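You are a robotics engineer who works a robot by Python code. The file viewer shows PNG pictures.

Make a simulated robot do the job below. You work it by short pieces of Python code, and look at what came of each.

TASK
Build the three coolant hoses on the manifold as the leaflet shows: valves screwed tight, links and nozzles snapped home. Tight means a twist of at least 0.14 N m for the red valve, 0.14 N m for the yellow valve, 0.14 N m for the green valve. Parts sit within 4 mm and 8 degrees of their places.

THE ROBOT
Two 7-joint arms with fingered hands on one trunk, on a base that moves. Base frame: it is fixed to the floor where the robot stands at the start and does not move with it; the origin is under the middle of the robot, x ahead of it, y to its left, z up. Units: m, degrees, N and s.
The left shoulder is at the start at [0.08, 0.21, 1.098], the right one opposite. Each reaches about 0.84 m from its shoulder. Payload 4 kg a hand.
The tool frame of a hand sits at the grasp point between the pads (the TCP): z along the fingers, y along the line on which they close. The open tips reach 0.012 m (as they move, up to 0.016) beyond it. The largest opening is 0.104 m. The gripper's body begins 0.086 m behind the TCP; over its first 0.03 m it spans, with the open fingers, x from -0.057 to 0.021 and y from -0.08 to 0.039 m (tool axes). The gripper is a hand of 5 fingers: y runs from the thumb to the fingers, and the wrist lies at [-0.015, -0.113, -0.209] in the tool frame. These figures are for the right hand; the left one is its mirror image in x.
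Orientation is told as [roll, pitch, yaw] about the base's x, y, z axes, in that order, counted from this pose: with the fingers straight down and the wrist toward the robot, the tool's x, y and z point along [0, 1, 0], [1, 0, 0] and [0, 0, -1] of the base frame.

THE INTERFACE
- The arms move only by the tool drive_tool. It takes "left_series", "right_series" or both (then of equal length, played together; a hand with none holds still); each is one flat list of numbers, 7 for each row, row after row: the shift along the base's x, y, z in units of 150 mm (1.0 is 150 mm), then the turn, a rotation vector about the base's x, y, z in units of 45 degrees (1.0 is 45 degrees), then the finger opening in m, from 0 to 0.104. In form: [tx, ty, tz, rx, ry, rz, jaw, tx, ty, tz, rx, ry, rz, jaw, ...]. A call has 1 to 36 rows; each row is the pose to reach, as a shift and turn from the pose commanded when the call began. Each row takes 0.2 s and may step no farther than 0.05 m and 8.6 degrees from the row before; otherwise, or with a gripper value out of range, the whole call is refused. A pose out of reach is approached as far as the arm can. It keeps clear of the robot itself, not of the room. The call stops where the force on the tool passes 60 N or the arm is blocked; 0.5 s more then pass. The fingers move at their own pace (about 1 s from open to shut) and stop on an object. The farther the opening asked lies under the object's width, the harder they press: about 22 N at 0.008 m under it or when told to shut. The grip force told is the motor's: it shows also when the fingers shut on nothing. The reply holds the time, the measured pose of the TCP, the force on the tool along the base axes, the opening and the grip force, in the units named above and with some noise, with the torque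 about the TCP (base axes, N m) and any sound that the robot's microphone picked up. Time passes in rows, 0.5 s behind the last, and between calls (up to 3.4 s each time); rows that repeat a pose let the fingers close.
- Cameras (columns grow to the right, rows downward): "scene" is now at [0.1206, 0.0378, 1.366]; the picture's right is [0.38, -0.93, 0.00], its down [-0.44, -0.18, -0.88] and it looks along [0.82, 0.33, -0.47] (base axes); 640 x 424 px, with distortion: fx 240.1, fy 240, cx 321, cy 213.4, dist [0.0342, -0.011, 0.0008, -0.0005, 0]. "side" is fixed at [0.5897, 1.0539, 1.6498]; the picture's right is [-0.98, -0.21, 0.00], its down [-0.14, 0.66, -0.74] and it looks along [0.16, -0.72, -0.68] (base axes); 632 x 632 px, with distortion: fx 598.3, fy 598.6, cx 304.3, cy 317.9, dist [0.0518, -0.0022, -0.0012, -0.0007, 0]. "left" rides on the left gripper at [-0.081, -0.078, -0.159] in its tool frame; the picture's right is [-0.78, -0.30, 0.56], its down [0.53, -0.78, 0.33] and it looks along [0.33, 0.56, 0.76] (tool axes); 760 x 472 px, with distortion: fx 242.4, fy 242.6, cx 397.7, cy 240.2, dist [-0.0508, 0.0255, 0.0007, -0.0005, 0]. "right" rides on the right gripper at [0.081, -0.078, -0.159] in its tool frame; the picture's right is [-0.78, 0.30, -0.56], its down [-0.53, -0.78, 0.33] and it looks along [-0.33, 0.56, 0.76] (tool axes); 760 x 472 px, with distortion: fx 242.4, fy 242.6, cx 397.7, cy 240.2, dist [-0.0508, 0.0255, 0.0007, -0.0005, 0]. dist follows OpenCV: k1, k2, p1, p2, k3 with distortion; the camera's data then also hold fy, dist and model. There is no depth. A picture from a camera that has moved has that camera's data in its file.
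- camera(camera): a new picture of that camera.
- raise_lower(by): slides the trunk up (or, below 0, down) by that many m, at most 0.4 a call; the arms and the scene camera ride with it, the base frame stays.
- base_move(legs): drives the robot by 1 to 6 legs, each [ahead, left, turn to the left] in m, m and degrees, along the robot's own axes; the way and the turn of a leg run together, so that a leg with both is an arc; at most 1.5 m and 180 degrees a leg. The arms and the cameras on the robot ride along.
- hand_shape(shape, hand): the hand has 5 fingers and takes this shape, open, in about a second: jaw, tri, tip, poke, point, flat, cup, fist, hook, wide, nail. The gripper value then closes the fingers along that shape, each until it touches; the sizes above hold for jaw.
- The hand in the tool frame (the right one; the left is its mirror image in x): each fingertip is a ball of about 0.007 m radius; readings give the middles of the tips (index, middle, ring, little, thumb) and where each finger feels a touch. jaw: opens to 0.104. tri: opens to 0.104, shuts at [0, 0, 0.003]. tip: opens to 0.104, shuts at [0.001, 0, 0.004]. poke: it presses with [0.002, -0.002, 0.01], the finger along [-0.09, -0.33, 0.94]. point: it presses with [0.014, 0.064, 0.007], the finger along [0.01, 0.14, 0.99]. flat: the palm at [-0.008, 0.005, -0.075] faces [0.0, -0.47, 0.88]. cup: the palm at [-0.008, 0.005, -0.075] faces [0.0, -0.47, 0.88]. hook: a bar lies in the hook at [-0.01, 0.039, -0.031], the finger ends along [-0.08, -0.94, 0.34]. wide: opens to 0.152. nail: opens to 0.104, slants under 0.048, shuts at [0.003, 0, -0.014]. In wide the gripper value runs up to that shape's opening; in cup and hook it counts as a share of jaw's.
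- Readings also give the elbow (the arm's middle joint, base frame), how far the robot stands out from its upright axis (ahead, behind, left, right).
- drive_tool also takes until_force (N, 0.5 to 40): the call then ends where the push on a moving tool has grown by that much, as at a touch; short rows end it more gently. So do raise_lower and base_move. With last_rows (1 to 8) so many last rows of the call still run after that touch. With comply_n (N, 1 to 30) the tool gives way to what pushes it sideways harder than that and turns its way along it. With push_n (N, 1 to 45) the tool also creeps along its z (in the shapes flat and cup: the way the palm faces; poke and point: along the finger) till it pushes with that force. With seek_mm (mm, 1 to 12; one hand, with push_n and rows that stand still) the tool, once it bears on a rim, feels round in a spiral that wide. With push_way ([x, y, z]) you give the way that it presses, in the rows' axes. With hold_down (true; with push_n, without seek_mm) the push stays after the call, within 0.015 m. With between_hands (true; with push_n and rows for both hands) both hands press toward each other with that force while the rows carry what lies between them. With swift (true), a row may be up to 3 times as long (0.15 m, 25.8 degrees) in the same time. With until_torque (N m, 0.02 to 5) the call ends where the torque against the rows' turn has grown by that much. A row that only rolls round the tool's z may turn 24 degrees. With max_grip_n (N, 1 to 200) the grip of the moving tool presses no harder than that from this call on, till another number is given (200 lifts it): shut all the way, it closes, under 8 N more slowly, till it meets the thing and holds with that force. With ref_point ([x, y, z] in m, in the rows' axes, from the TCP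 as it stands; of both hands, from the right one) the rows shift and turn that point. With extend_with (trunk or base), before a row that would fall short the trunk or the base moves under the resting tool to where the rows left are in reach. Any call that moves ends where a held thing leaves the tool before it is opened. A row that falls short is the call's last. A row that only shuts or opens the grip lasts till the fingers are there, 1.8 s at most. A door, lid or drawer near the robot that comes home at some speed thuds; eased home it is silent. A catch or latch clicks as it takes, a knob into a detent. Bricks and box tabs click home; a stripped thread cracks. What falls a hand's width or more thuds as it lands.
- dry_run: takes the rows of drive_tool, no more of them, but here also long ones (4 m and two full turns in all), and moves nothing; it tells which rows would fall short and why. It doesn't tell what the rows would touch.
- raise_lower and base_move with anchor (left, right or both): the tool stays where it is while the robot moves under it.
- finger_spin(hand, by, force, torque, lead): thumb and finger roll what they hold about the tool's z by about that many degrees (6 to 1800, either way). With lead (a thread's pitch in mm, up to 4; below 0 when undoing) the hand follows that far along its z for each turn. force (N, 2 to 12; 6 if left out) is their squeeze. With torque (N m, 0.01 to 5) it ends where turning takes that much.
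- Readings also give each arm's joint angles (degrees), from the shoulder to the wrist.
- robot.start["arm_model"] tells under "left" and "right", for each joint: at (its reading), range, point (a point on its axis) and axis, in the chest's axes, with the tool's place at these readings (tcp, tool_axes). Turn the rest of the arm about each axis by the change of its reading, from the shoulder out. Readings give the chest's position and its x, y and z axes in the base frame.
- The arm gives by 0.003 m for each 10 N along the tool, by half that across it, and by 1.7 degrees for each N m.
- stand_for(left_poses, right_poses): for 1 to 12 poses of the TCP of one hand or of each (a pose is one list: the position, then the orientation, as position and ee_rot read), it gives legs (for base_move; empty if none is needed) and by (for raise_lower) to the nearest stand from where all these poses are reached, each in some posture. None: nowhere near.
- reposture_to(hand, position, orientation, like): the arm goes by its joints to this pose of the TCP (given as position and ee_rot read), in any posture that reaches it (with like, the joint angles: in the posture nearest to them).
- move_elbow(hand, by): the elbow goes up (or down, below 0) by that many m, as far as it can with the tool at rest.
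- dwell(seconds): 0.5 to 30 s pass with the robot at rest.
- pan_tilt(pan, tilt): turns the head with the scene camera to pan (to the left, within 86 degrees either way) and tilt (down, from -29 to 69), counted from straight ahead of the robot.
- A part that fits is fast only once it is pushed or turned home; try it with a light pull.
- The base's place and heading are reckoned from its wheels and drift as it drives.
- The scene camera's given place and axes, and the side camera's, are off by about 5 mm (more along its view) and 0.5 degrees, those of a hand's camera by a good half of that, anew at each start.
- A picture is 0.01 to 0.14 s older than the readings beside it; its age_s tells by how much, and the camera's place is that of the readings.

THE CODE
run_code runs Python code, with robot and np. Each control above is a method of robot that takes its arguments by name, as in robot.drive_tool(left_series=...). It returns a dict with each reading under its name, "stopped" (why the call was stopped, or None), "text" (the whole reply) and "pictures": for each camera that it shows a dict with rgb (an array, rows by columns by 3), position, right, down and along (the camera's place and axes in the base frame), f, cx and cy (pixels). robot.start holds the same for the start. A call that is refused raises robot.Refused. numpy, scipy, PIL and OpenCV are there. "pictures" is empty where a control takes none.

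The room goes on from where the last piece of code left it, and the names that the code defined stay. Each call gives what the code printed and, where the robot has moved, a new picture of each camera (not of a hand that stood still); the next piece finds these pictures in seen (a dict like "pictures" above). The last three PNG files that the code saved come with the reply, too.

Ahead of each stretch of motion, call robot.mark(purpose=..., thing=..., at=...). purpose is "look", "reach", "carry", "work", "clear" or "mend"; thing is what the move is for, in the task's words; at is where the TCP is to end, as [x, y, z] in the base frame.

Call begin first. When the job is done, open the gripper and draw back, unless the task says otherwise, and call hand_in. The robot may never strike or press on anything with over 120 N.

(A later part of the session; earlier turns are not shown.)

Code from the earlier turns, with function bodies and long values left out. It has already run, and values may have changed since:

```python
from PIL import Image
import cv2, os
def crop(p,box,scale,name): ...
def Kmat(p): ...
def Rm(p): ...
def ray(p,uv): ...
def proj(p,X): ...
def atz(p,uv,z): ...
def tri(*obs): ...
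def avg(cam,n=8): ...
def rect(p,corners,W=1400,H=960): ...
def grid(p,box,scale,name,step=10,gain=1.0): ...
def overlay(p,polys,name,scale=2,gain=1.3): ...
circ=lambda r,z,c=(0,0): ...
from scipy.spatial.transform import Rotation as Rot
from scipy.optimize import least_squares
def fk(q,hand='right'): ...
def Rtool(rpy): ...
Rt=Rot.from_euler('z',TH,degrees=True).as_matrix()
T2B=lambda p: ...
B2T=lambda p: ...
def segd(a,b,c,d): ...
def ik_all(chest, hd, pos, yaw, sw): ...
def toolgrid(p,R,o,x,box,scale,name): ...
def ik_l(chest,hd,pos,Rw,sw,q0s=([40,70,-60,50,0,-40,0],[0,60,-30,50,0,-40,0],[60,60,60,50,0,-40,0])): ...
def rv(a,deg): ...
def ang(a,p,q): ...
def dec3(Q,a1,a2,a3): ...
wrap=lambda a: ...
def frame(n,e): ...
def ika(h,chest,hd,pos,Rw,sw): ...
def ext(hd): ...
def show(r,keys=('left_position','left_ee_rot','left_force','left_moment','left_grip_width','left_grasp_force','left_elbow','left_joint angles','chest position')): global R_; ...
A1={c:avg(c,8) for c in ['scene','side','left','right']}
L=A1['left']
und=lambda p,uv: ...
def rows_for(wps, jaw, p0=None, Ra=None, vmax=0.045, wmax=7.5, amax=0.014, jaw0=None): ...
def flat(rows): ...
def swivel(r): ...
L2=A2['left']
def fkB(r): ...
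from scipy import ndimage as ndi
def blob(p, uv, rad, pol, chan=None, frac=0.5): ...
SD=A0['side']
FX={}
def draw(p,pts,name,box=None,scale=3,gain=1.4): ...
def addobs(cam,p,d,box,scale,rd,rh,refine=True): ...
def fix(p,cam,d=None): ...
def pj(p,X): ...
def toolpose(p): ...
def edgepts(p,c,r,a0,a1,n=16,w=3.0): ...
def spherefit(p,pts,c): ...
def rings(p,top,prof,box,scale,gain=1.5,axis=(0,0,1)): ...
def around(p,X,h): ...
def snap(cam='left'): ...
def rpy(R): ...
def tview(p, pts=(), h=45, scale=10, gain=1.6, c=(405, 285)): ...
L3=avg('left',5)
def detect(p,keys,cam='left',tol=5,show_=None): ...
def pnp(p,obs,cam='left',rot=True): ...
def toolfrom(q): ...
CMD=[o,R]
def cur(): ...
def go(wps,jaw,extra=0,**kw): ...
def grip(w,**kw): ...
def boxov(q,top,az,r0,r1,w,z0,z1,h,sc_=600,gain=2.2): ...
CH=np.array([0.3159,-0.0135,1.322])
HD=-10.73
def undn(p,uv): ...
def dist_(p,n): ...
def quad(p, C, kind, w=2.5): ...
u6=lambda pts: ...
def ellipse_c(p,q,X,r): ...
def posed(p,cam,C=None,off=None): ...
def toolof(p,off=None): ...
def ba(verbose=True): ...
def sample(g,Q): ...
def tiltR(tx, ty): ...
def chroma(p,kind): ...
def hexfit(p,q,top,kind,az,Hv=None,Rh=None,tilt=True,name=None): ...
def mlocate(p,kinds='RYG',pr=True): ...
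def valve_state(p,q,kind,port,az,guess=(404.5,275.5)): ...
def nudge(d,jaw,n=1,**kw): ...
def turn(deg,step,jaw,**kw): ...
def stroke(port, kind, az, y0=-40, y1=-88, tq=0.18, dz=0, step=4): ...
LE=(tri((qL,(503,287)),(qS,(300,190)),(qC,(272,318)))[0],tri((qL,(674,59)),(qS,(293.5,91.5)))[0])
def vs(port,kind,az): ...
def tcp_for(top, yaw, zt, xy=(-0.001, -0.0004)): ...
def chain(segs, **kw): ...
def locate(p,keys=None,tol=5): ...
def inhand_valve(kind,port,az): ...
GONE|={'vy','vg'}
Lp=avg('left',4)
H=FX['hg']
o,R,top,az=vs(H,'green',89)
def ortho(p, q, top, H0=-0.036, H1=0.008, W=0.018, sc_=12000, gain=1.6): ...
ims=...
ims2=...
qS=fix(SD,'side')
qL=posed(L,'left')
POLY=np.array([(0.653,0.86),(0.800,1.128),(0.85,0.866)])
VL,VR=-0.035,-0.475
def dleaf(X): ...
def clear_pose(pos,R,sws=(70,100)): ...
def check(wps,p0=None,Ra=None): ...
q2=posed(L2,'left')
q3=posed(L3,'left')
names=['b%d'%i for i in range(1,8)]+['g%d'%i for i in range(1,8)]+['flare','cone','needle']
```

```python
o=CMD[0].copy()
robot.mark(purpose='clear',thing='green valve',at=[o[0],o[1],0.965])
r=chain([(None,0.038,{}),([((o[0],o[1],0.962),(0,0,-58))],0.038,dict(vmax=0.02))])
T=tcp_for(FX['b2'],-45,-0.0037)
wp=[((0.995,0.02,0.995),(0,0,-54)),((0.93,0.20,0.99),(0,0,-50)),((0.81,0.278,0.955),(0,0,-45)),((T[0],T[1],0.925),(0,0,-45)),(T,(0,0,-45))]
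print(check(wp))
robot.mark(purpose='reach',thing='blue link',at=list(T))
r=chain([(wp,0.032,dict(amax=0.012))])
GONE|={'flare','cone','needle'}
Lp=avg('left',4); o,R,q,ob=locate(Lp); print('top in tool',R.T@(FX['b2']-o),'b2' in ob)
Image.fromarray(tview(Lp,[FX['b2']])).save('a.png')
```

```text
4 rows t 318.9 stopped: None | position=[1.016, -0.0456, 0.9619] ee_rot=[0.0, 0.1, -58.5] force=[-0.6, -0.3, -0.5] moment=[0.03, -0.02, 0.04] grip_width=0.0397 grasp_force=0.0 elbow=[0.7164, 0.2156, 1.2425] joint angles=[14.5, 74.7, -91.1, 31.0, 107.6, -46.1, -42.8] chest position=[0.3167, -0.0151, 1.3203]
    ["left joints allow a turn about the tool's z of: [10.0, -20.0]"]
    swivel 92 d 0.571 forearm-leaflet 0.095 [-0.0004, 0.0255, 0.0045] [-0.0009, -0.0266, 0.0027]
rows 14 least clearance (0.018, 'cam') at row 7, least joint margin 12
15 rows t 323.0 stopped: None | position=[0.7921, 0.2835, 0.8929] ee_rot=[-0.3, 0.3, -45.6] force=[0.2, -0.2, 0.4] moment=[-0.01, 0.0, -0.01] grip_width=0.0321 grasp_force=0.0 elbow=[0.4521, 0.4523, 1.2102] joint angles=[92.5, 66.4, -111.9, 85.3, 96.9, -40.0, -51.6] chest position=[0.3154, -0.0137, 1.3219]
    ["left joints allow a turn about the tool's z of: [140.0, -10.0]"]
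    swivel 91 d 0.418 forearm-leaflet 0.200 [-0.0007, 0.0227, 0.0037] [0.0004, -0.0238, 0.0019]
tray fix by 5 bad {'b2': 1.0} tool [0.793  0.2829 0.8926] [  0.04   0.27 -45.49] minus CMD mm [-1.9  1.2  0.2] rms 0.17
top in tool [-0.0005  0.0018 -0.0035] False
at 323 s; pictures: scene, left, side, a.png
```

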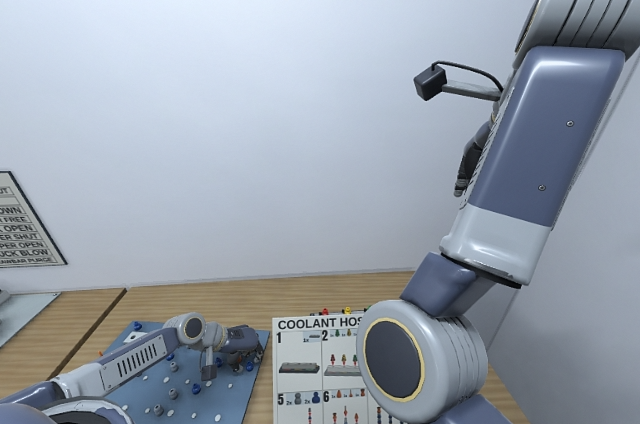

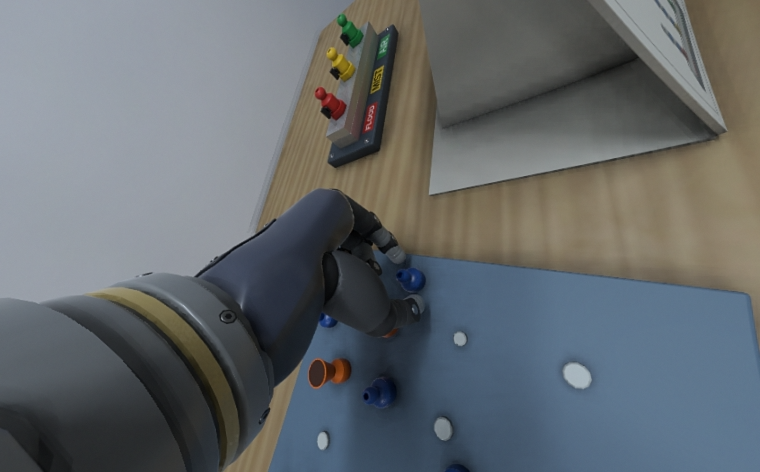

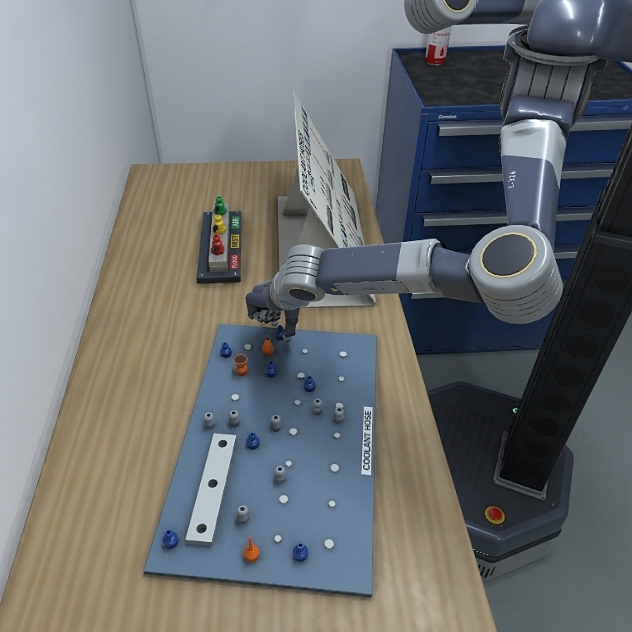

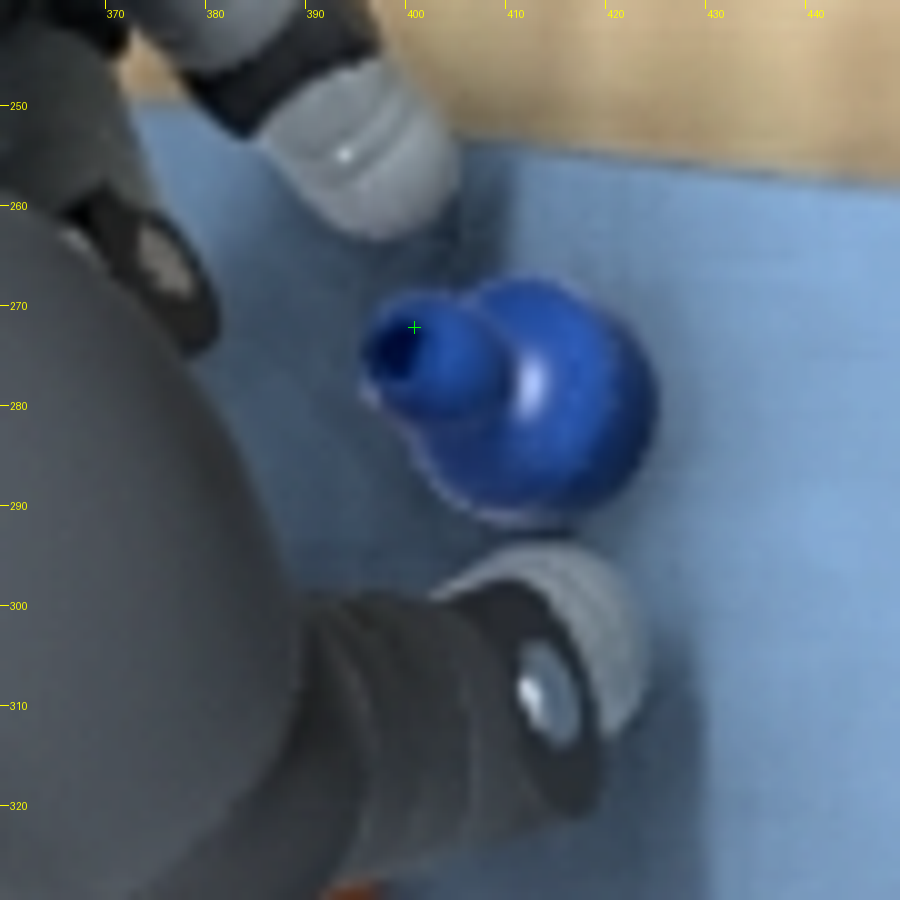

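```python
def sph(r,zc,z0,z1,n=9): return [(z,np.sqrt(max(r*r-(z-zc)**2,1e-8))) for z in np.linspace(z0,z1,n)]
def profile(kind,pp):
    if kind=='blue': rb,zb,rs,zs,r0,z0=pp; return np.array(sph(rb,zb,0,-0.0085)+[(-0.013,0.0068),(zs+0.0012,rs-0.0005),(zs,rs),(zs-0.003,rs),((zs-0.003+z0)/2,rs*.7+r0*.3),(z0,r0)])
    if kind=='grey': rb,zb,rs,zs,r0,z0=pp; return np.array(sph(rb,zb,0,-0.011)+[(-0.015,0.0068),(zs+0.001,rs-0.0004),(zs,rs),(zs-0.003,rs),((zs-0.003+z0)/2,rs*.7+r0*.3),(z0,r0)])
    return np.array(pp)
PP=dict(blue=[0.0055,-0.0042,0.0103,-0.018,0.009,-0.0273],grey=[0.0076,-0.0055,0.0085,-0.018,0.0073,-0.0273])
tt_=np.linspace(0,2*np.pi,72,endpoint=False)
def model_pts(top,tx,ty,prof):
    Rq=tiltR(tx,ty); Pm=np.stack([prof[:,1,None]*np.cos(tt_),prof[:,1,None]*np.sin(tt_),prof[:,0,None]+0*tt_],-1)
    return top+Pm@Rq.T
def outline(q,top,tx,ty,prof,angs):
    # support points of the ball part and of the socket part in the picture, for outward directions angs
    uv=pj(q,model_pts(top,tx,ty,prof).reshape(-1,3)).reshape(len(prof),-1,2); out=[]
    for part,a in angs:
        n=np.array([np.cos(np.radians(a)),np.sin(np.radians(a))]); U=(uv[:9] if part==0 else uv[9:]).reshape(-1,2); out.append((U[(U@n).argmax()],n))
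    return out
def linkfit(p,q,top,kind,free=(0,1,2,3),held=True,pp=None,fitshape=False,hole=True,angs=None):
    pp=list(PP[kind] if pp is None else pp); a=p['f32'].astype('f4')
    angs=angs or ([(1,x) for x in range(-70,56 if held else 101,7)]+[(0,x) for x in (range(150,216,9) if held else range(110,281,12))])
    x=np.r_[0,0,0,0,0.]; hb=blob(p,pj(q,top)[0],4.2 if kind=='blue' else 6,-1,'max') if hole else None
    if hb is not None: d=atz(q,hb[0],top[2])-top; x[:2]=d[:2]
    T_=lambda x:top+[x[0],x[1],x[4]]
    for w in (3.0,1.8,1.1):
        ol=outline(q,T_(x),x[2],x[3],profile(kind,pp),angs); E=[]
        for u,n in ol:
            Q=u+n*np.linspace(-w,w,41)[:,None]; v=np.log(sample(a,Q[None])[0]+20); gr=np.linalg.norm(np.gradient(ndi.gaussian_filter1d(v,1.2*20/w*.35,axis=0,mode='nearest'),axis=0),axis=1); E.append(Q[gr.argmax()])
        E=np.array(E); N=np.array([n for u,n in ol]); fr=list(free)
        def res(y):
            z=x.copy(); z[fr]=y[:len(fr)]; pq=list(pp)
            if fitshape: pq[0],pq[2],pq[4],pq[5]=y[len(fr):]
            ol=outline(q,T_(z),z[2],z[3],profile(kind,pq),angs); r_=((np.array([u for u,n in ol])-E)*N).sum(1)
            if hb is not None: r_=np.r_[r_,(pj(q,T_(z))[0]-hb[0])*1.5]
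            if fitshape: r_=np.r_[r_,(y[len(fr):]-np.array(pp)[[0,2,4,5]])/0.002*.3]
            return r_
        y0=np.r_[x[fr],np.array(pp)[[0,2,4,5]] if fitshape else []]
        s=least_squares(res,y0,loss='cauchy',f_scale=.3,x_scale=np.r_[np.array([.001,.001,.03,.03,.001])[fr],[.001]*4 if fitshape else []],diff_step=None); x[fr]=s.x[:len(fr)]
        if fitshape: pp[0],pp[2],pp[4],pp[5]=s.x[len(fr):]
    box=around(q,T_(x)-[0,0,.012],25); im=np.array(grid(q,box,12,None,10,1.6))
    for (u,n),e in zip(outline(q,T_(x),x[2],x[3],profile(kind,pp),angs),E):
        cv2.circle(im,tuple(int(v) for v in (u-box[:2]+.5)*12),2,(0,255,0),-1); cv2.circle(im,tuple(int(v) for v in (e-box[:2]+.5)*12),1,(255,0,0),-1)
    cv2.drawMarker(im,tuple(int(v) for v in (pj(q,T_(x))[0]-box[:2]+.5)*12),(0,255,0),cv2.MARKER_CROSS,10,1)
    return T_(x),x[2:4],float(np.median(np.abs(s.fun))),im,pp
top,tl,e,im,pp=linkfit(Lp,q,FX['b2'],'blue',free=(0,1),held=False,fitshape=True); print(top,top-FX['b2'],e,np.array(pp),'in tool',R.T@(top-o))
PP['blue']=pp
t2,tl2,e2,im2,_=linkfit(Lp,q,FX['b2'],'blue'); print(t2-top,np.degrees(tl2),e2)
Image.fromarray(np.hstack([im,im2])).save('a.png')
```

```text
[0.793  0.2816 0.8961] [-0.0008  0.0004  0.    ] 0.12021121178952222 [ 0.0052 -0.0042  0.0097 -0.018   0.0094 -0.0246] in tool [-0.0009  0.0009 -0.0035]
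[0.0002 0.     0.    ] [ 0.7818 -0.1512] 0.10058962466194137
at 323 s; pictures: a.png
```

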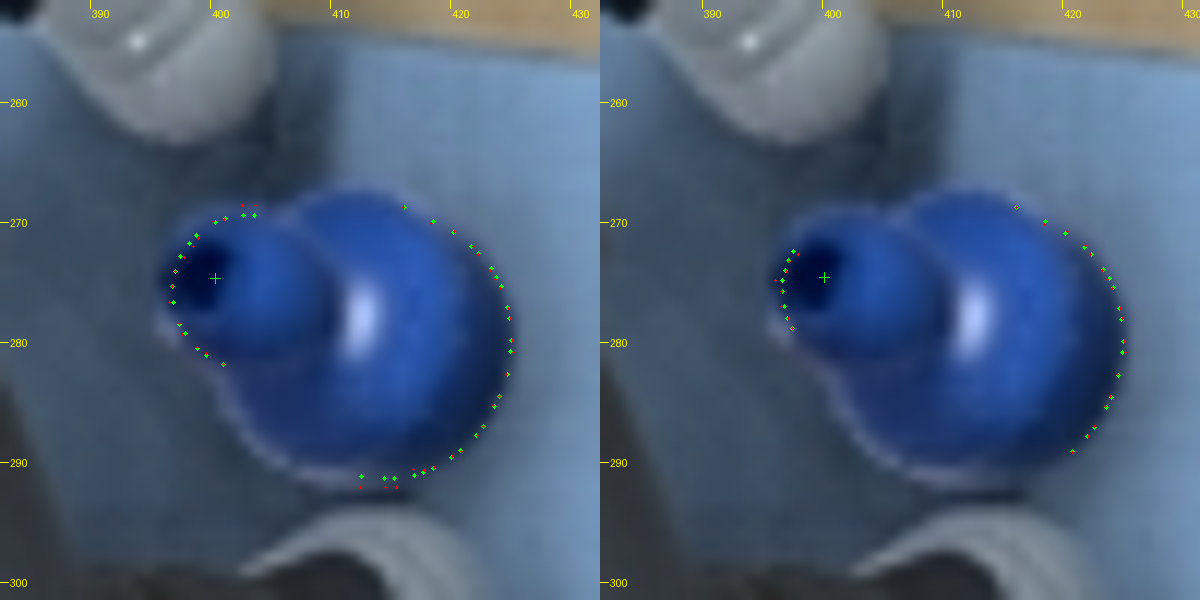

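```python
PP['blue']=[0.0055,-0.0042,0.0103,-0.018,0.009,-0.0273]
AH=[(1,x) for x in range(-75,58,6)]; AS=[(1,x) for x in range(-100,101,6)]
print(blob(Lp,(399.5,274.5),4.2,-1,'max'))
top,tl,e,im,pp=linkfit(Lp,q,FX['b2'],'blue',free=(0,1),fitshape=True,angs=AS); print(top,top-FX['b2'],e,np.array(pp),'in tool',R.T@(top-o))
PP['blue']=pp
t2,tl2,e2,im2,_=linkfit(Lp,q,FX['b2'],'blue',angs=AH); print(t2-top,np.degrees(tl2),e2)
CMD[0]=o.copy(); CMD[1]=R.copy(); T=tcp_for(top,-45,-0.0037); print(T-o)
r=chain([([(T,(0,0,-45))],0.022,{}),(None,0.0,{})],max_grip_n=7)
Lg=avg('left',4); Image.fromarray(np.hstack([im,tview(Lg,[],30,10,c=(407,280))])).save('a.png')
```

```text
(array([398.7105, 274.582 ]), np.float64(2.4393905967229417), np.float32(31.225578))
[0.7946 0.2818 0.8961] [0.0008 0.0006 0.    ] 0.14194111400355647 [ 0.0055 -0.0042  0.01   -0.018   0.0099 -0.0265] in tool [ 0.0004  0.0019 -0.0035]
[-0.      0.0001  0.    ] [-0.0369  0.6119] 0.051774370466008496
[ 0.0026 -0.0007 -0.0002]
2 rows t 324.8 stopped: None | position=[0.7959, 0.2831, 0.8922] ee_rot=[0.2, -0.2, -45.1] force=[-0.2, -0.6, -0.6] moment=[0.0, -0.02, -0.01] grip_width=0.0084 grasp_force=6.6 elbow=[0.4516, 0.4522, 1.2059] joint angles=[92.2, 66.2, -111.8, 85.0, 96.4, -39.4, -51.0] chest position=[0.3155, -0.0137, 1.3219]
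    ['left_touch: [[-0.0019, 0.0035, 0.0043], -, -, -, [-0.0021, -0.0071, 0.0026]]', "left joints allow a turn about the tool's z of: [140.0, -10.0]"]
    swivel 92 d 0.418 forearm-leaflet 0.199 [-0.0002, 0.0085, 0.0035] [-0.0005, -0.013, 0.0028]
at 325 s; pictures: scene, left, side, a.png
```

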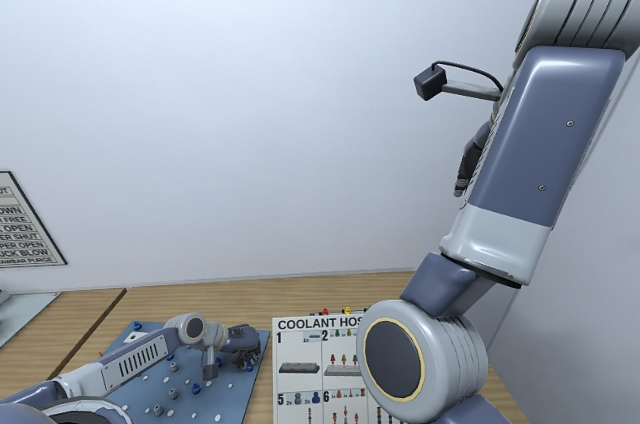

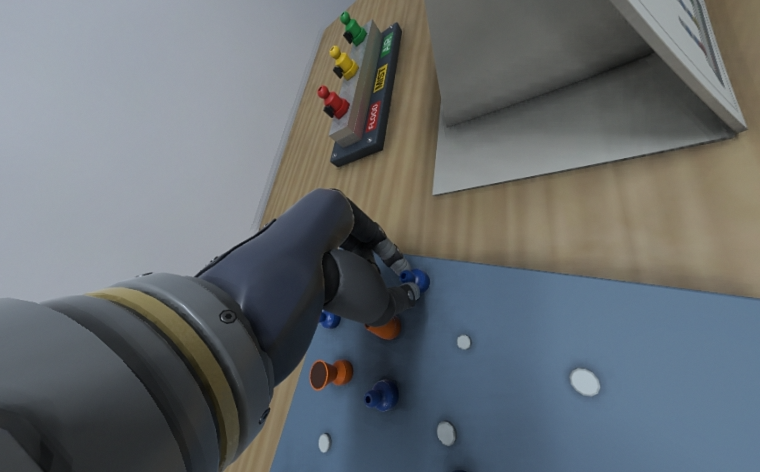

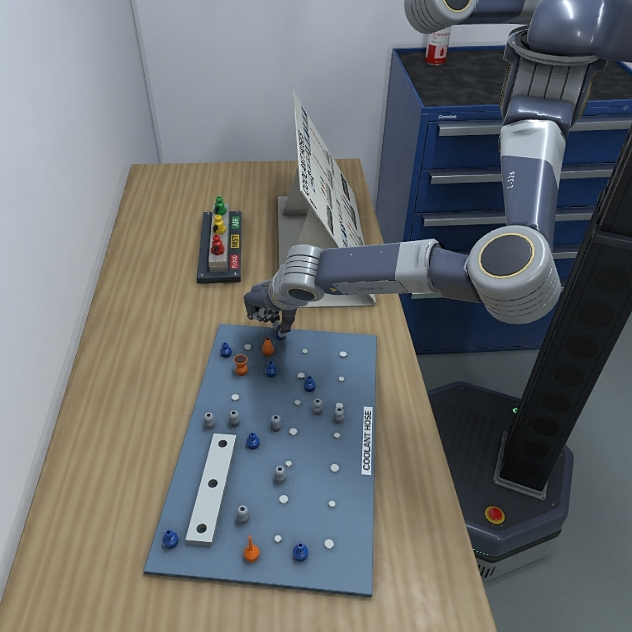

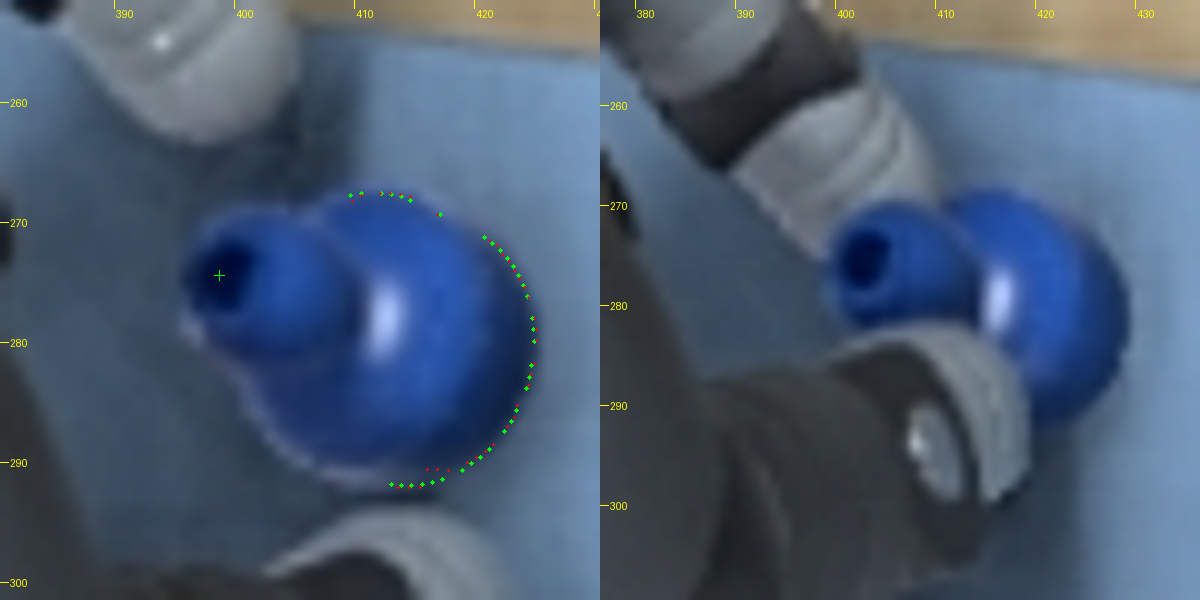

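```python
GONE.add('b2')
o,R,q,ob=locate(Lg)
def inhand(p,q,o,R,kind,zt,guess=None):
    g=o+R@np.array([-0.002,-0.001,zt]) if guess is None else guess
    top,tl,e,im,_=linkfit(p,q,g,kind,angs=AH); ax=tiltR(*tl)[:,2]; bot=top-ax*0.022
    print('top px',pj(q,top)[0].round(1),'top in tool mm',(R.T@(top-o)*1000).round(1),'socket in tool',(R.T@(bot-o)*1000).round(1),'tilt',np.degrees(tl).round(1),'fit %.2f'%e)
    return top,ax,im
top,ax,im=inhand(Lg,q,o,R,'blue',-0.0037); Image.fromarray(im).save('a.png')
```

```text
tray fix by 5 bad {} tool [0.7967 0.2825 0.892 ] [  0.34   0.01 -45.01] minus CMD mm [ 1.1  0.2 -0.5] rms 0.09
top px [402.8 275.5] top in tool mm [-2.8 -0.9 -3.7] socket in tool [-2.9 -1.1 18.3] tilt [ 0.2 -0.2] fit 0.08
at 325 s; pictures: a.png
```

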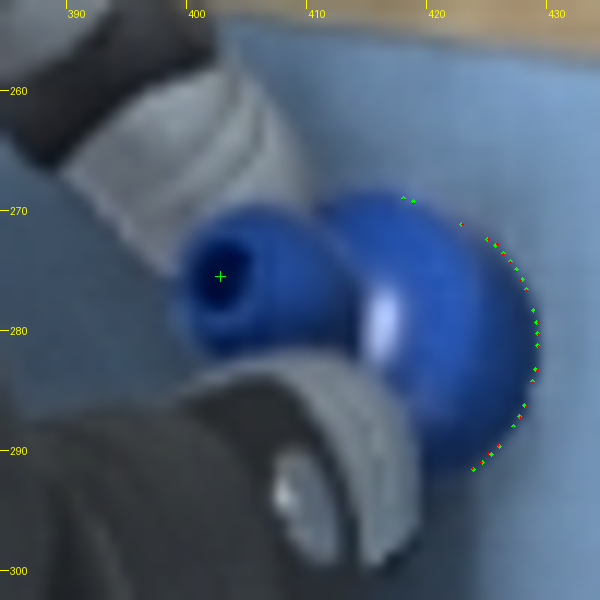

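```python
CMD[0]=o.copy(); CMD[1]=R.copy(); T=tcp_for(top,-45,-0.0037,(-0.0006,-0.001))
robot.mark(purpose='mend',thing='blue link',at=list(T))
r=chain([(None,0.018,{}),([(T,(0,0,-45))],0.018,{}),(None,0.018,{}),(None,0.0,{})],max_grip_n=7)
Lg=avg('left',4); o,R,q,ob=locate(Lg); top,ax,im=inhand(Lg,q,o,R,'blue',-0.0037); Image.fromarray(im).save('a.png')
```

```text
4 rows t 327.2 stopped: None | position=[0.7938, 0.2812, 0.8925] ee_rot=[-0.6, -0.2, -45.0] force=[0.3, 0.2, -0.4] moment=[0.01, 0.01, 0.04] grip_width=0.0078 grasp_force=7.6 elbow=[0.4506, 0.4519, 1.2056] joint angles=[92.4, 65.9, -111.5, 84.9, 97.1, -40.0, -51.4] chest position=[0.3156, -0.0137, 1.3219]
    ['left_touch: [[-0.0019, 0.0062, 0.004], -, -, -, [-0.0009, -0.0059, 0.0023]]', "left joints allow a turn about the tool's z of: [140.0, -10.0]"]
    swivel 92 d 0.418 forearm-leaflet 0.199 [-0.0011, 0.0106, 0.004] [0.0, -0.0105, 0.0036]
tray fix by 5 bad {} tool [0.7952 0.2809 0.892 ] [ -0.36  -0.13 -45.02] minus CMD mm [-0.1  0.   0.1] rms 0.10
top px [400.8 273. ] top in tool mm [-1.8  2.  -3.7] socket in tool [-1.1  1.4 18.3] tilt [-0.  -2.1] fit 0.11
at 327 s; pictures: scene, side, a.png
```

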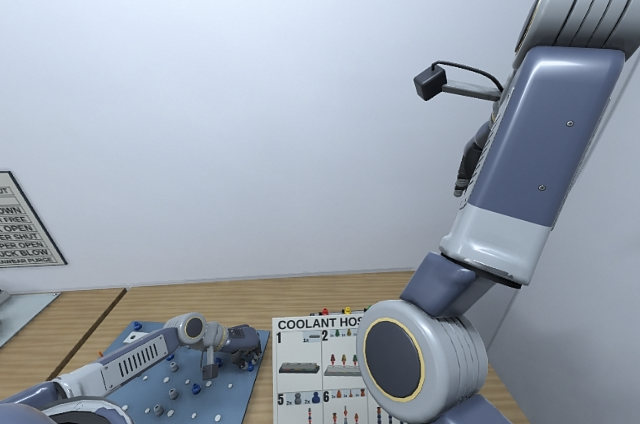

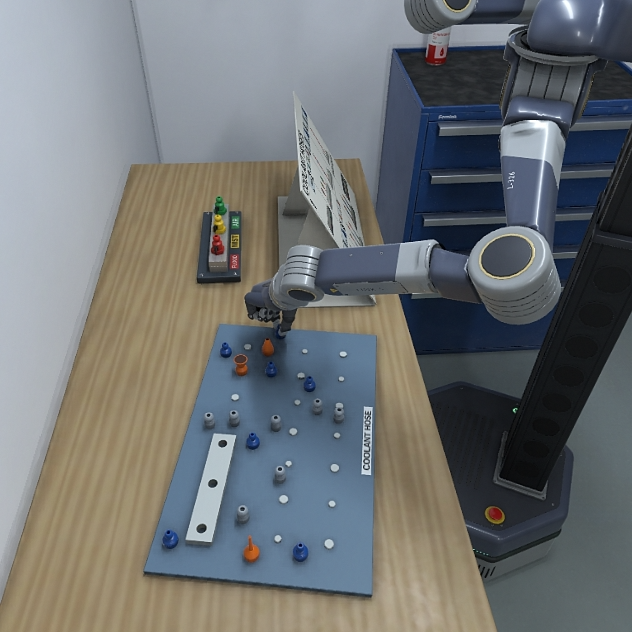

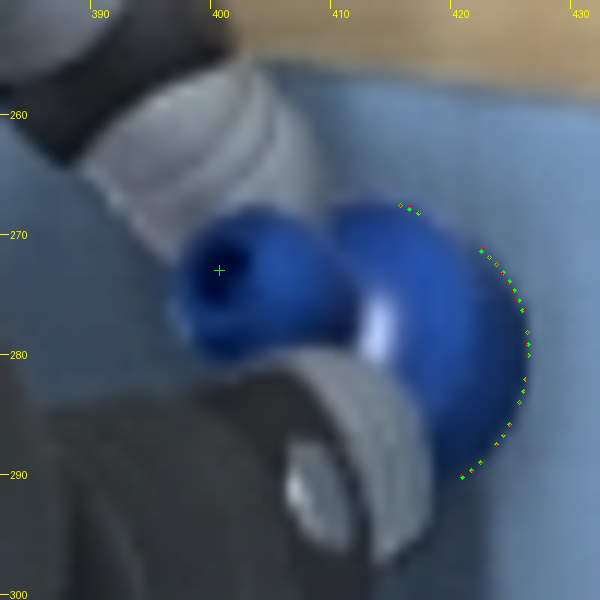

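```python
def check(wps,p0=None,Ra=None,lim=0.022,sws=(75,100)):
    if p0 is None: p0,Ra=cur()
    rows=rows_for(wps,0,p0,Ra); res=[clear_pose(p0+np.array(x[:3])*.15,Rot.from_rotvec(np.array(x[3:6])*45,degrees=True).as_matrix()@Ra,sws) for x in rows]
    i=int(np.argmin([x[0] for x in res])); print('rows %d least clearance %s at row %d, least joint margin %d'%(len(rows),res[i][:2],i,min(x[2] for x in res)))
    assert res[i][0]>=lim
CMD[0]=o.copy(); CMD[1]=R.copy()
V=FX['vr']; T2=tcp_for(V+[0,0,0.033],-56,-0.0037,(-0.0012,0.001))
wp=[(o+[0,0,0.025],(0,0,-45)),(o+[0.025,0.005,0.07],(0,0,-47)),((0.905,0.255,0.995),(0,0,-54)),((0.965,0.14,1.005),(0,0,-56)),((T2[0],T2[1],0.992),(0,0,-56)),(T2,(0,0,-56))]
check(wp)
robot.mark(purpose='carry',thing='blue link',at=list(V+[0,0,0.015]))
r=chain([(wp,0.0,dict(amax=0.01))])
Lh=avg('left',5); o,R,q,ob=mlocate(Lh); top,ax,im=inhand(Lh,q,o,R,'blue',-0.0037); Sh=avg('side',6)
print('socket minus valve axis mm',((top-ax*0.022-V)*1000).round(1))
Image.fromarray(np.hstack([im,np.array(grid(Sh,(198,218,238,258),15,None,10,1.3))])).save('a.png')
```

```text
rows 12 least clearance (0.029, 'cam') at row 11, least joint margin 12
13 rows t 330.3 stopped: None | position=[0.9738, 0.1, 0.9752] ee_rot=[-0.2, -0.3, -55.6] force=[-0.5, -1.2, -0.6] moment=[0.03, -0.01, 0.03] grip_width=0.0078 grasp_force=7.1 elbow=[0.6663, 0.3478, 1.2472] joint angles=[43.3, 75.4, -96.0, 57.3, 104.7, -46.2, -41.1] chest position=[0.3166, -0.0131, 1.3225]
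    ['left_touch: [[-0.0027, 0.0074, 0.0035], -, -, -, [-0.0021, -0.0064, 0.0027]]', "left joints allow a turn about the tool's z of: [40.0, -20.0]"]
    swivel 92 d 0.511 forearm-leaflet 0.121 [-0.0011, 0.0106, 0.004] [0.0, -0.0105, 0.0036]
manifold fix by 8 tool [0.9749 0.0981 0.9754] [  0.04  -0.09 -55.67] minus CMD mm [ 0.4 -1.1  1.1] rms 0.26
top px [400.8 273.6] top in tool mm [-1.6  1.5 -3.7] socket in tool [-1.   0.8 18.3] tilt [-0.4 -2.3] fit 0.21
socket minus valve axis mm [ 0.6 -0.8 12.2]
at 330 s; pictures: scene, left, side, a.png
```

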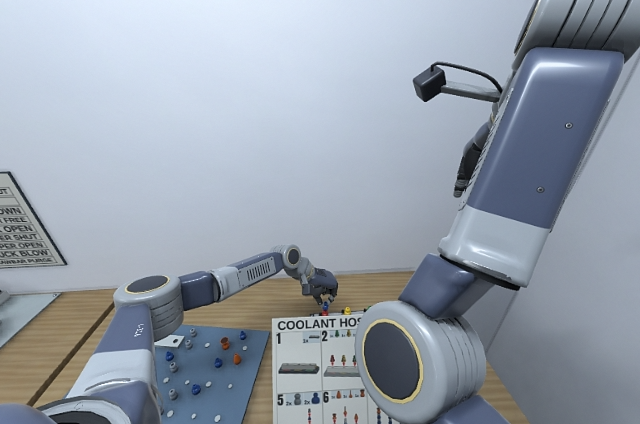

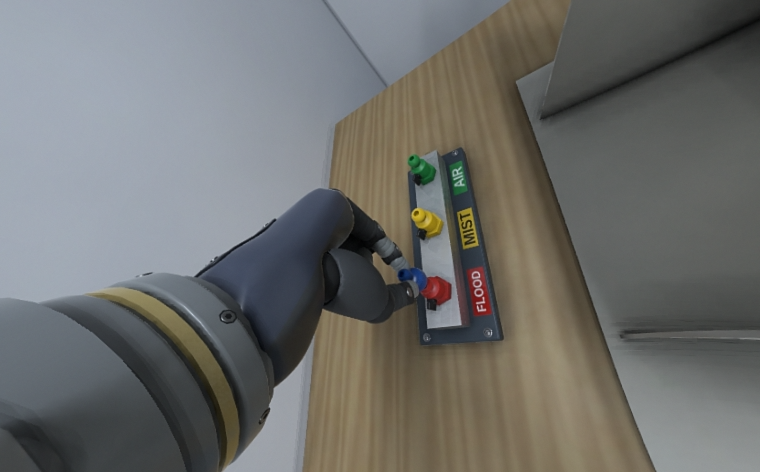

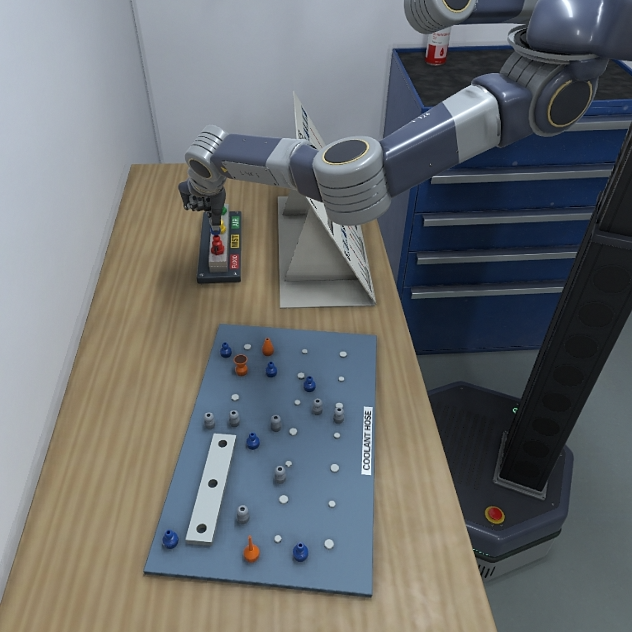

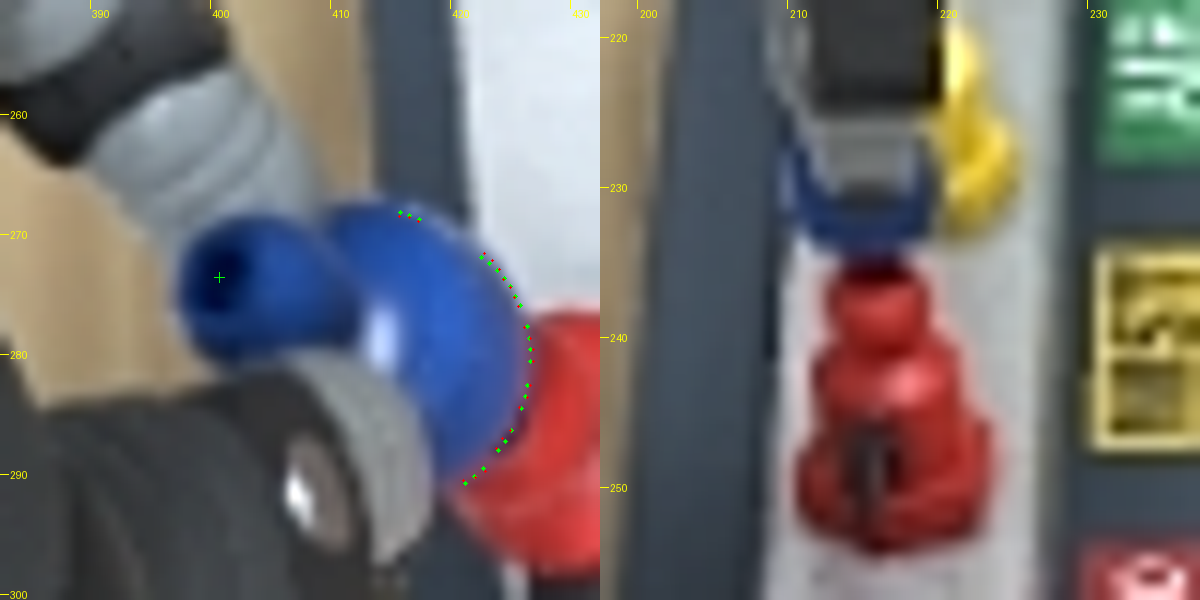

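```python
CMD[0]=o.copy(); CMD[1]=R.copy(); p=o+[-0.0008,0.0007,0]
r=chain([([((p[0],p[1],0.970),(0,0,-56))],0.0,dict(vmax=0.004,amax=0.006)),([((p[0],p[1],0.954),(0,0,-56))],0.0,dict(vmax=0.002,amax=0.004))],until_force=3.0,max_grip_n=14)
Lh=avg('left',4); o,R,q,ob=mlocate(Lh); top,ax,im=inhand(Lh,q,o,R,'blue',-0.0037); Sh=avg('side',6)
print('socket minus valve axis mm',((top-ax*0.022-V)*1000).round(1),'top over valve top',top[2]-V[2])
Image.fromarray(np.hstack([im,np.array(grid(Sh,(198,218,238,258),15,None,10,1.3))])).save('a.png')
```

```text
11 rows t 333.1 stopped: stopped in row 11 (left hand): the force on the tool changed by as much as was asked; the commanded pose now lies on the row's line, as far along as the tool got | position=[0.9746, 0.1012, 0.9577] ee_rot=[-0.1, -0.2, -56.1] force=[2.2, 1.0, 1.2] moment=[0.04, -0.03, 0.03] grip_width=0.0063 grasp_force=10.8 elbow=[0.6622, 0.3478, 1.2366] joint angles=[42.8, 73.0, -95.5, 55.2, 104.3, -45.8, -43.8] chest position=[0.3169, -0.0131, 1.3225]
    ['left_touch: [[-0.002, 0.0075, 0.0032], -, -, -, [-0.0033, -0.0046, 0.0028]]', "left joints allow a turn about the tool's z of: [40.0, -20.0]", "stopped in row 11 (left hand): the force on the tool changed by as much as was asked; the commanded pose now lies on the row's line, as far along as the tool got"]
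    swivel 93 d 0.517 forearm-leaflet 0.112 [-0.0015, 0.0102, 0.0034] [-0.0025, -0.0089, 0.0029]
    CMD reset to the reading
manifold fix by 8 tool [0.9747 0.0998 0.9573] [ -0.08  -0.12 -56.03] minus CMD mm [ 0.1 -1.4 -0.4] rms 0.21
top px [399.8 292.1] top in tool mm [  4.6 -12.   -3.7] socket in tool [-2.6 -0.9 13.8] tilt [-0.7 37.1] fit 0.14
socket minus valve axis mm [-2.   1.3 -1.5] top over valve top 0.01603562316537055
at 333 s; pictures: scene, left, side, a.png
```

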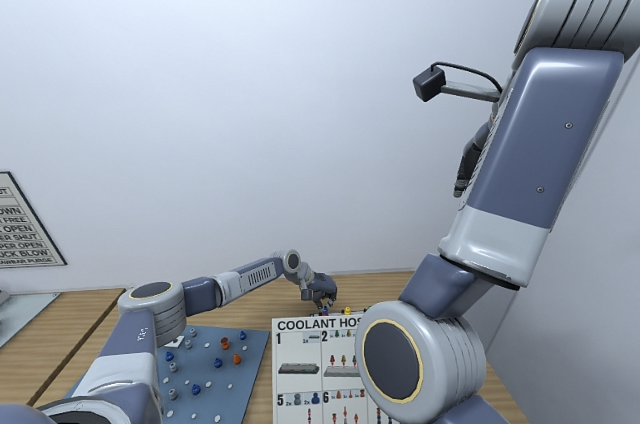

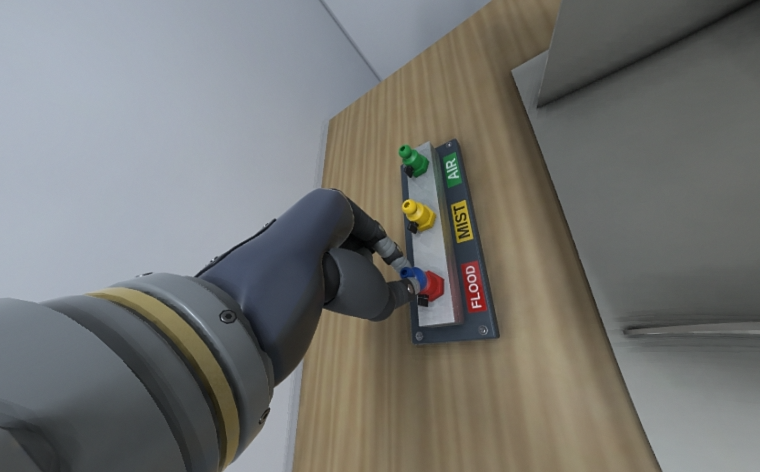

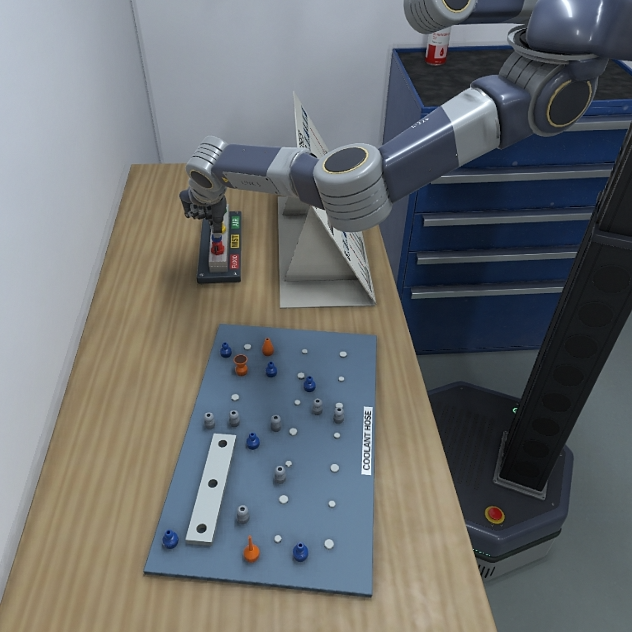

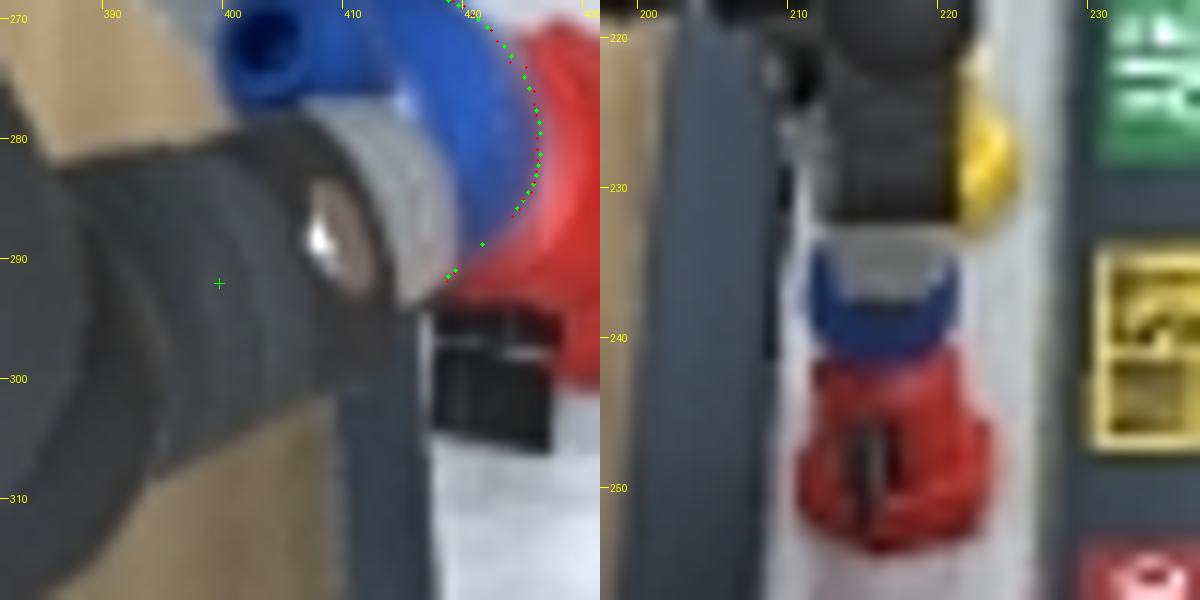

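```python
def findhole(p,c=(402,274),r=7,kind='blue'):
    a=p['f32']; g=(a.max(2)).astype('f4'); x0,y0=int(c[0]),int(c[1]); s=2.0 if kind=='blue' else 2.8
    d=ndi.gaussian_filter(g,s*1.8)-ndi.gaussian_filter(g,s*0.75)
    if kind=='blue': d=d*(ndi.gaussian_filter(a[...,2]-a[...,0],2.5)>15)
    w=d[y0-r:y0+r+1,x0-r:x0+r+1]; i=np.unravel_index(w.argmax(),w.shape); return np.array([x0-r+i[1],y0-r+i[0]],float)
def inhand(p,q,o,R,kind,zt,c=(402,274)):
    g=atz(q,findhole(p,c,kind=kind),(o+R@np.array([0,0,zt]))[2])
    top,tl,e,im,_=linkfit(p,q,g,kind,angs=AH); ax=tiltR(*tl)[:,2]; bot=top-ax*0.022
    print('top px',pj(q,top)[0].round(1),'top in tool mm',(R.T@(top-o)*1000).round(1),'socket in tool',(R.T@(bot-o)*1000).round(1),'tilt',np.degrees(tl).round(1),'fit %.2f'%e)
    return top,ax,im
top,ax,im=inhand(Lh,q,o,R,'blue',-0.0037)
print('socket minus valve axis mm',((top-ax*0.022-V)*1000).round(1),'top minus',((top-V)*1000).round(1))
Image.fromarray(np.hstack([im,tview(Lh,[],30,10,c=(410,280))])).save('a.png')
```

```text
top px [403.3 271.7] top in tool mm [-4.3  1.8 -3.7] socket in tool [-1.3  1.7 18.1] tilt [-6.3 -4.2] fit 0.11
socket minus valve axis mm [ 0.5 -0.1 -5.8] top minus [-1.9 -1.7 16. ]
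at 333 s; pictures: a.png
```

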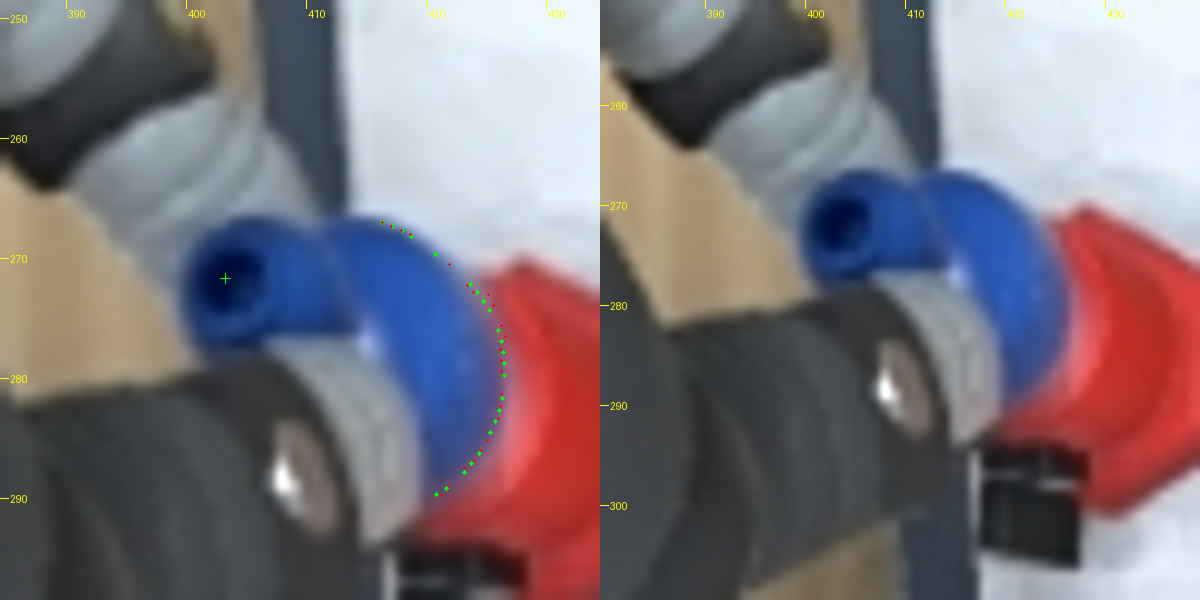

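```python
CMD[0]=o.copy(); CMD[1]=R.copy(); p=o+[0.0012,0.0010,0]
robot.mark(purpose='work',thing='blue link',at=list(V+[0,0,0.010]))
r=chain([([((p[0],p[1],o[2]),(0,0,-56))],0.0,{}),([((p[0],p[1],o[2]-0.008),(0,0,-56))],0.0,dict(vmax=0.0015,amax=0.004))],until_force=14.0,max_grip_n=7)
Lh=avg('left',4); o,R,q,ob=mlocate(Lh); top,ax,im=inhand(Lh,q,o,R,'blue',-0.0037); Sh=avg('side',6)
print('socket minus valve axis mm',((top-ax*0.022-V)*1000).round(1),'top minus',((top-V)*1000).round(1))
Image.fromarray(np.hstack([tview(Lh,[],30,10,c=(410,280)),np.array(grid(Sh,(198,218,238,258),15,None,10,1.3))])).save('a.png')
```

```text
7 rows t 334.7 stopped: None | position=[0.9753, 0.1005, 0.9563] ee_rot=[0.1, -0.1, -56.0] force=[-0.6, 0.1, 13.7] moment=[0.0, -0.01, 0.02] grip_width=0.0061 grasp_force=6.8 elbow=[0.6671, 0.3405, 1.2374] joint angles=[42.2, 72.7, -95.0, 53.9, 104.3, -46.0, -44.4] chest position=[0.3152, -0.0163, 1.323]
    ['left_touch: [[-0.0016, 0.0068, 0.0058], -, -, -, [-0.0017, -0.0063, 0.0052]]', "left joints allow a turn about the tool's z of: [40.0, -20.0]", 'heard: snap']
    swivel 92 d 0.519 forearm-leaflet 0.110 [-0.0015, 0.0102, 0.0034] [-0.0005, -0.0103, 0.0035]
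    CMD reset to the reading
manifold fix by 12 tool [0.9761 0.1001 0.9565] [  0.15   0.06 -56.02] minus CMD mm [ 0.8 -0.4  0.2] rms 0.25
top px [401.1 273.2] top in tool mm [-2.   1.7 -3.7] socket in tool [-2.5  1.9 18.3] tilt [0.6 1.2] fit 0.18
socket minus valve axis mm [ 1.2 -0.5 -6.8] top minus [ 1.4 -0.1 15.2]
at 335 s; pictures: scene, side, a.png
```

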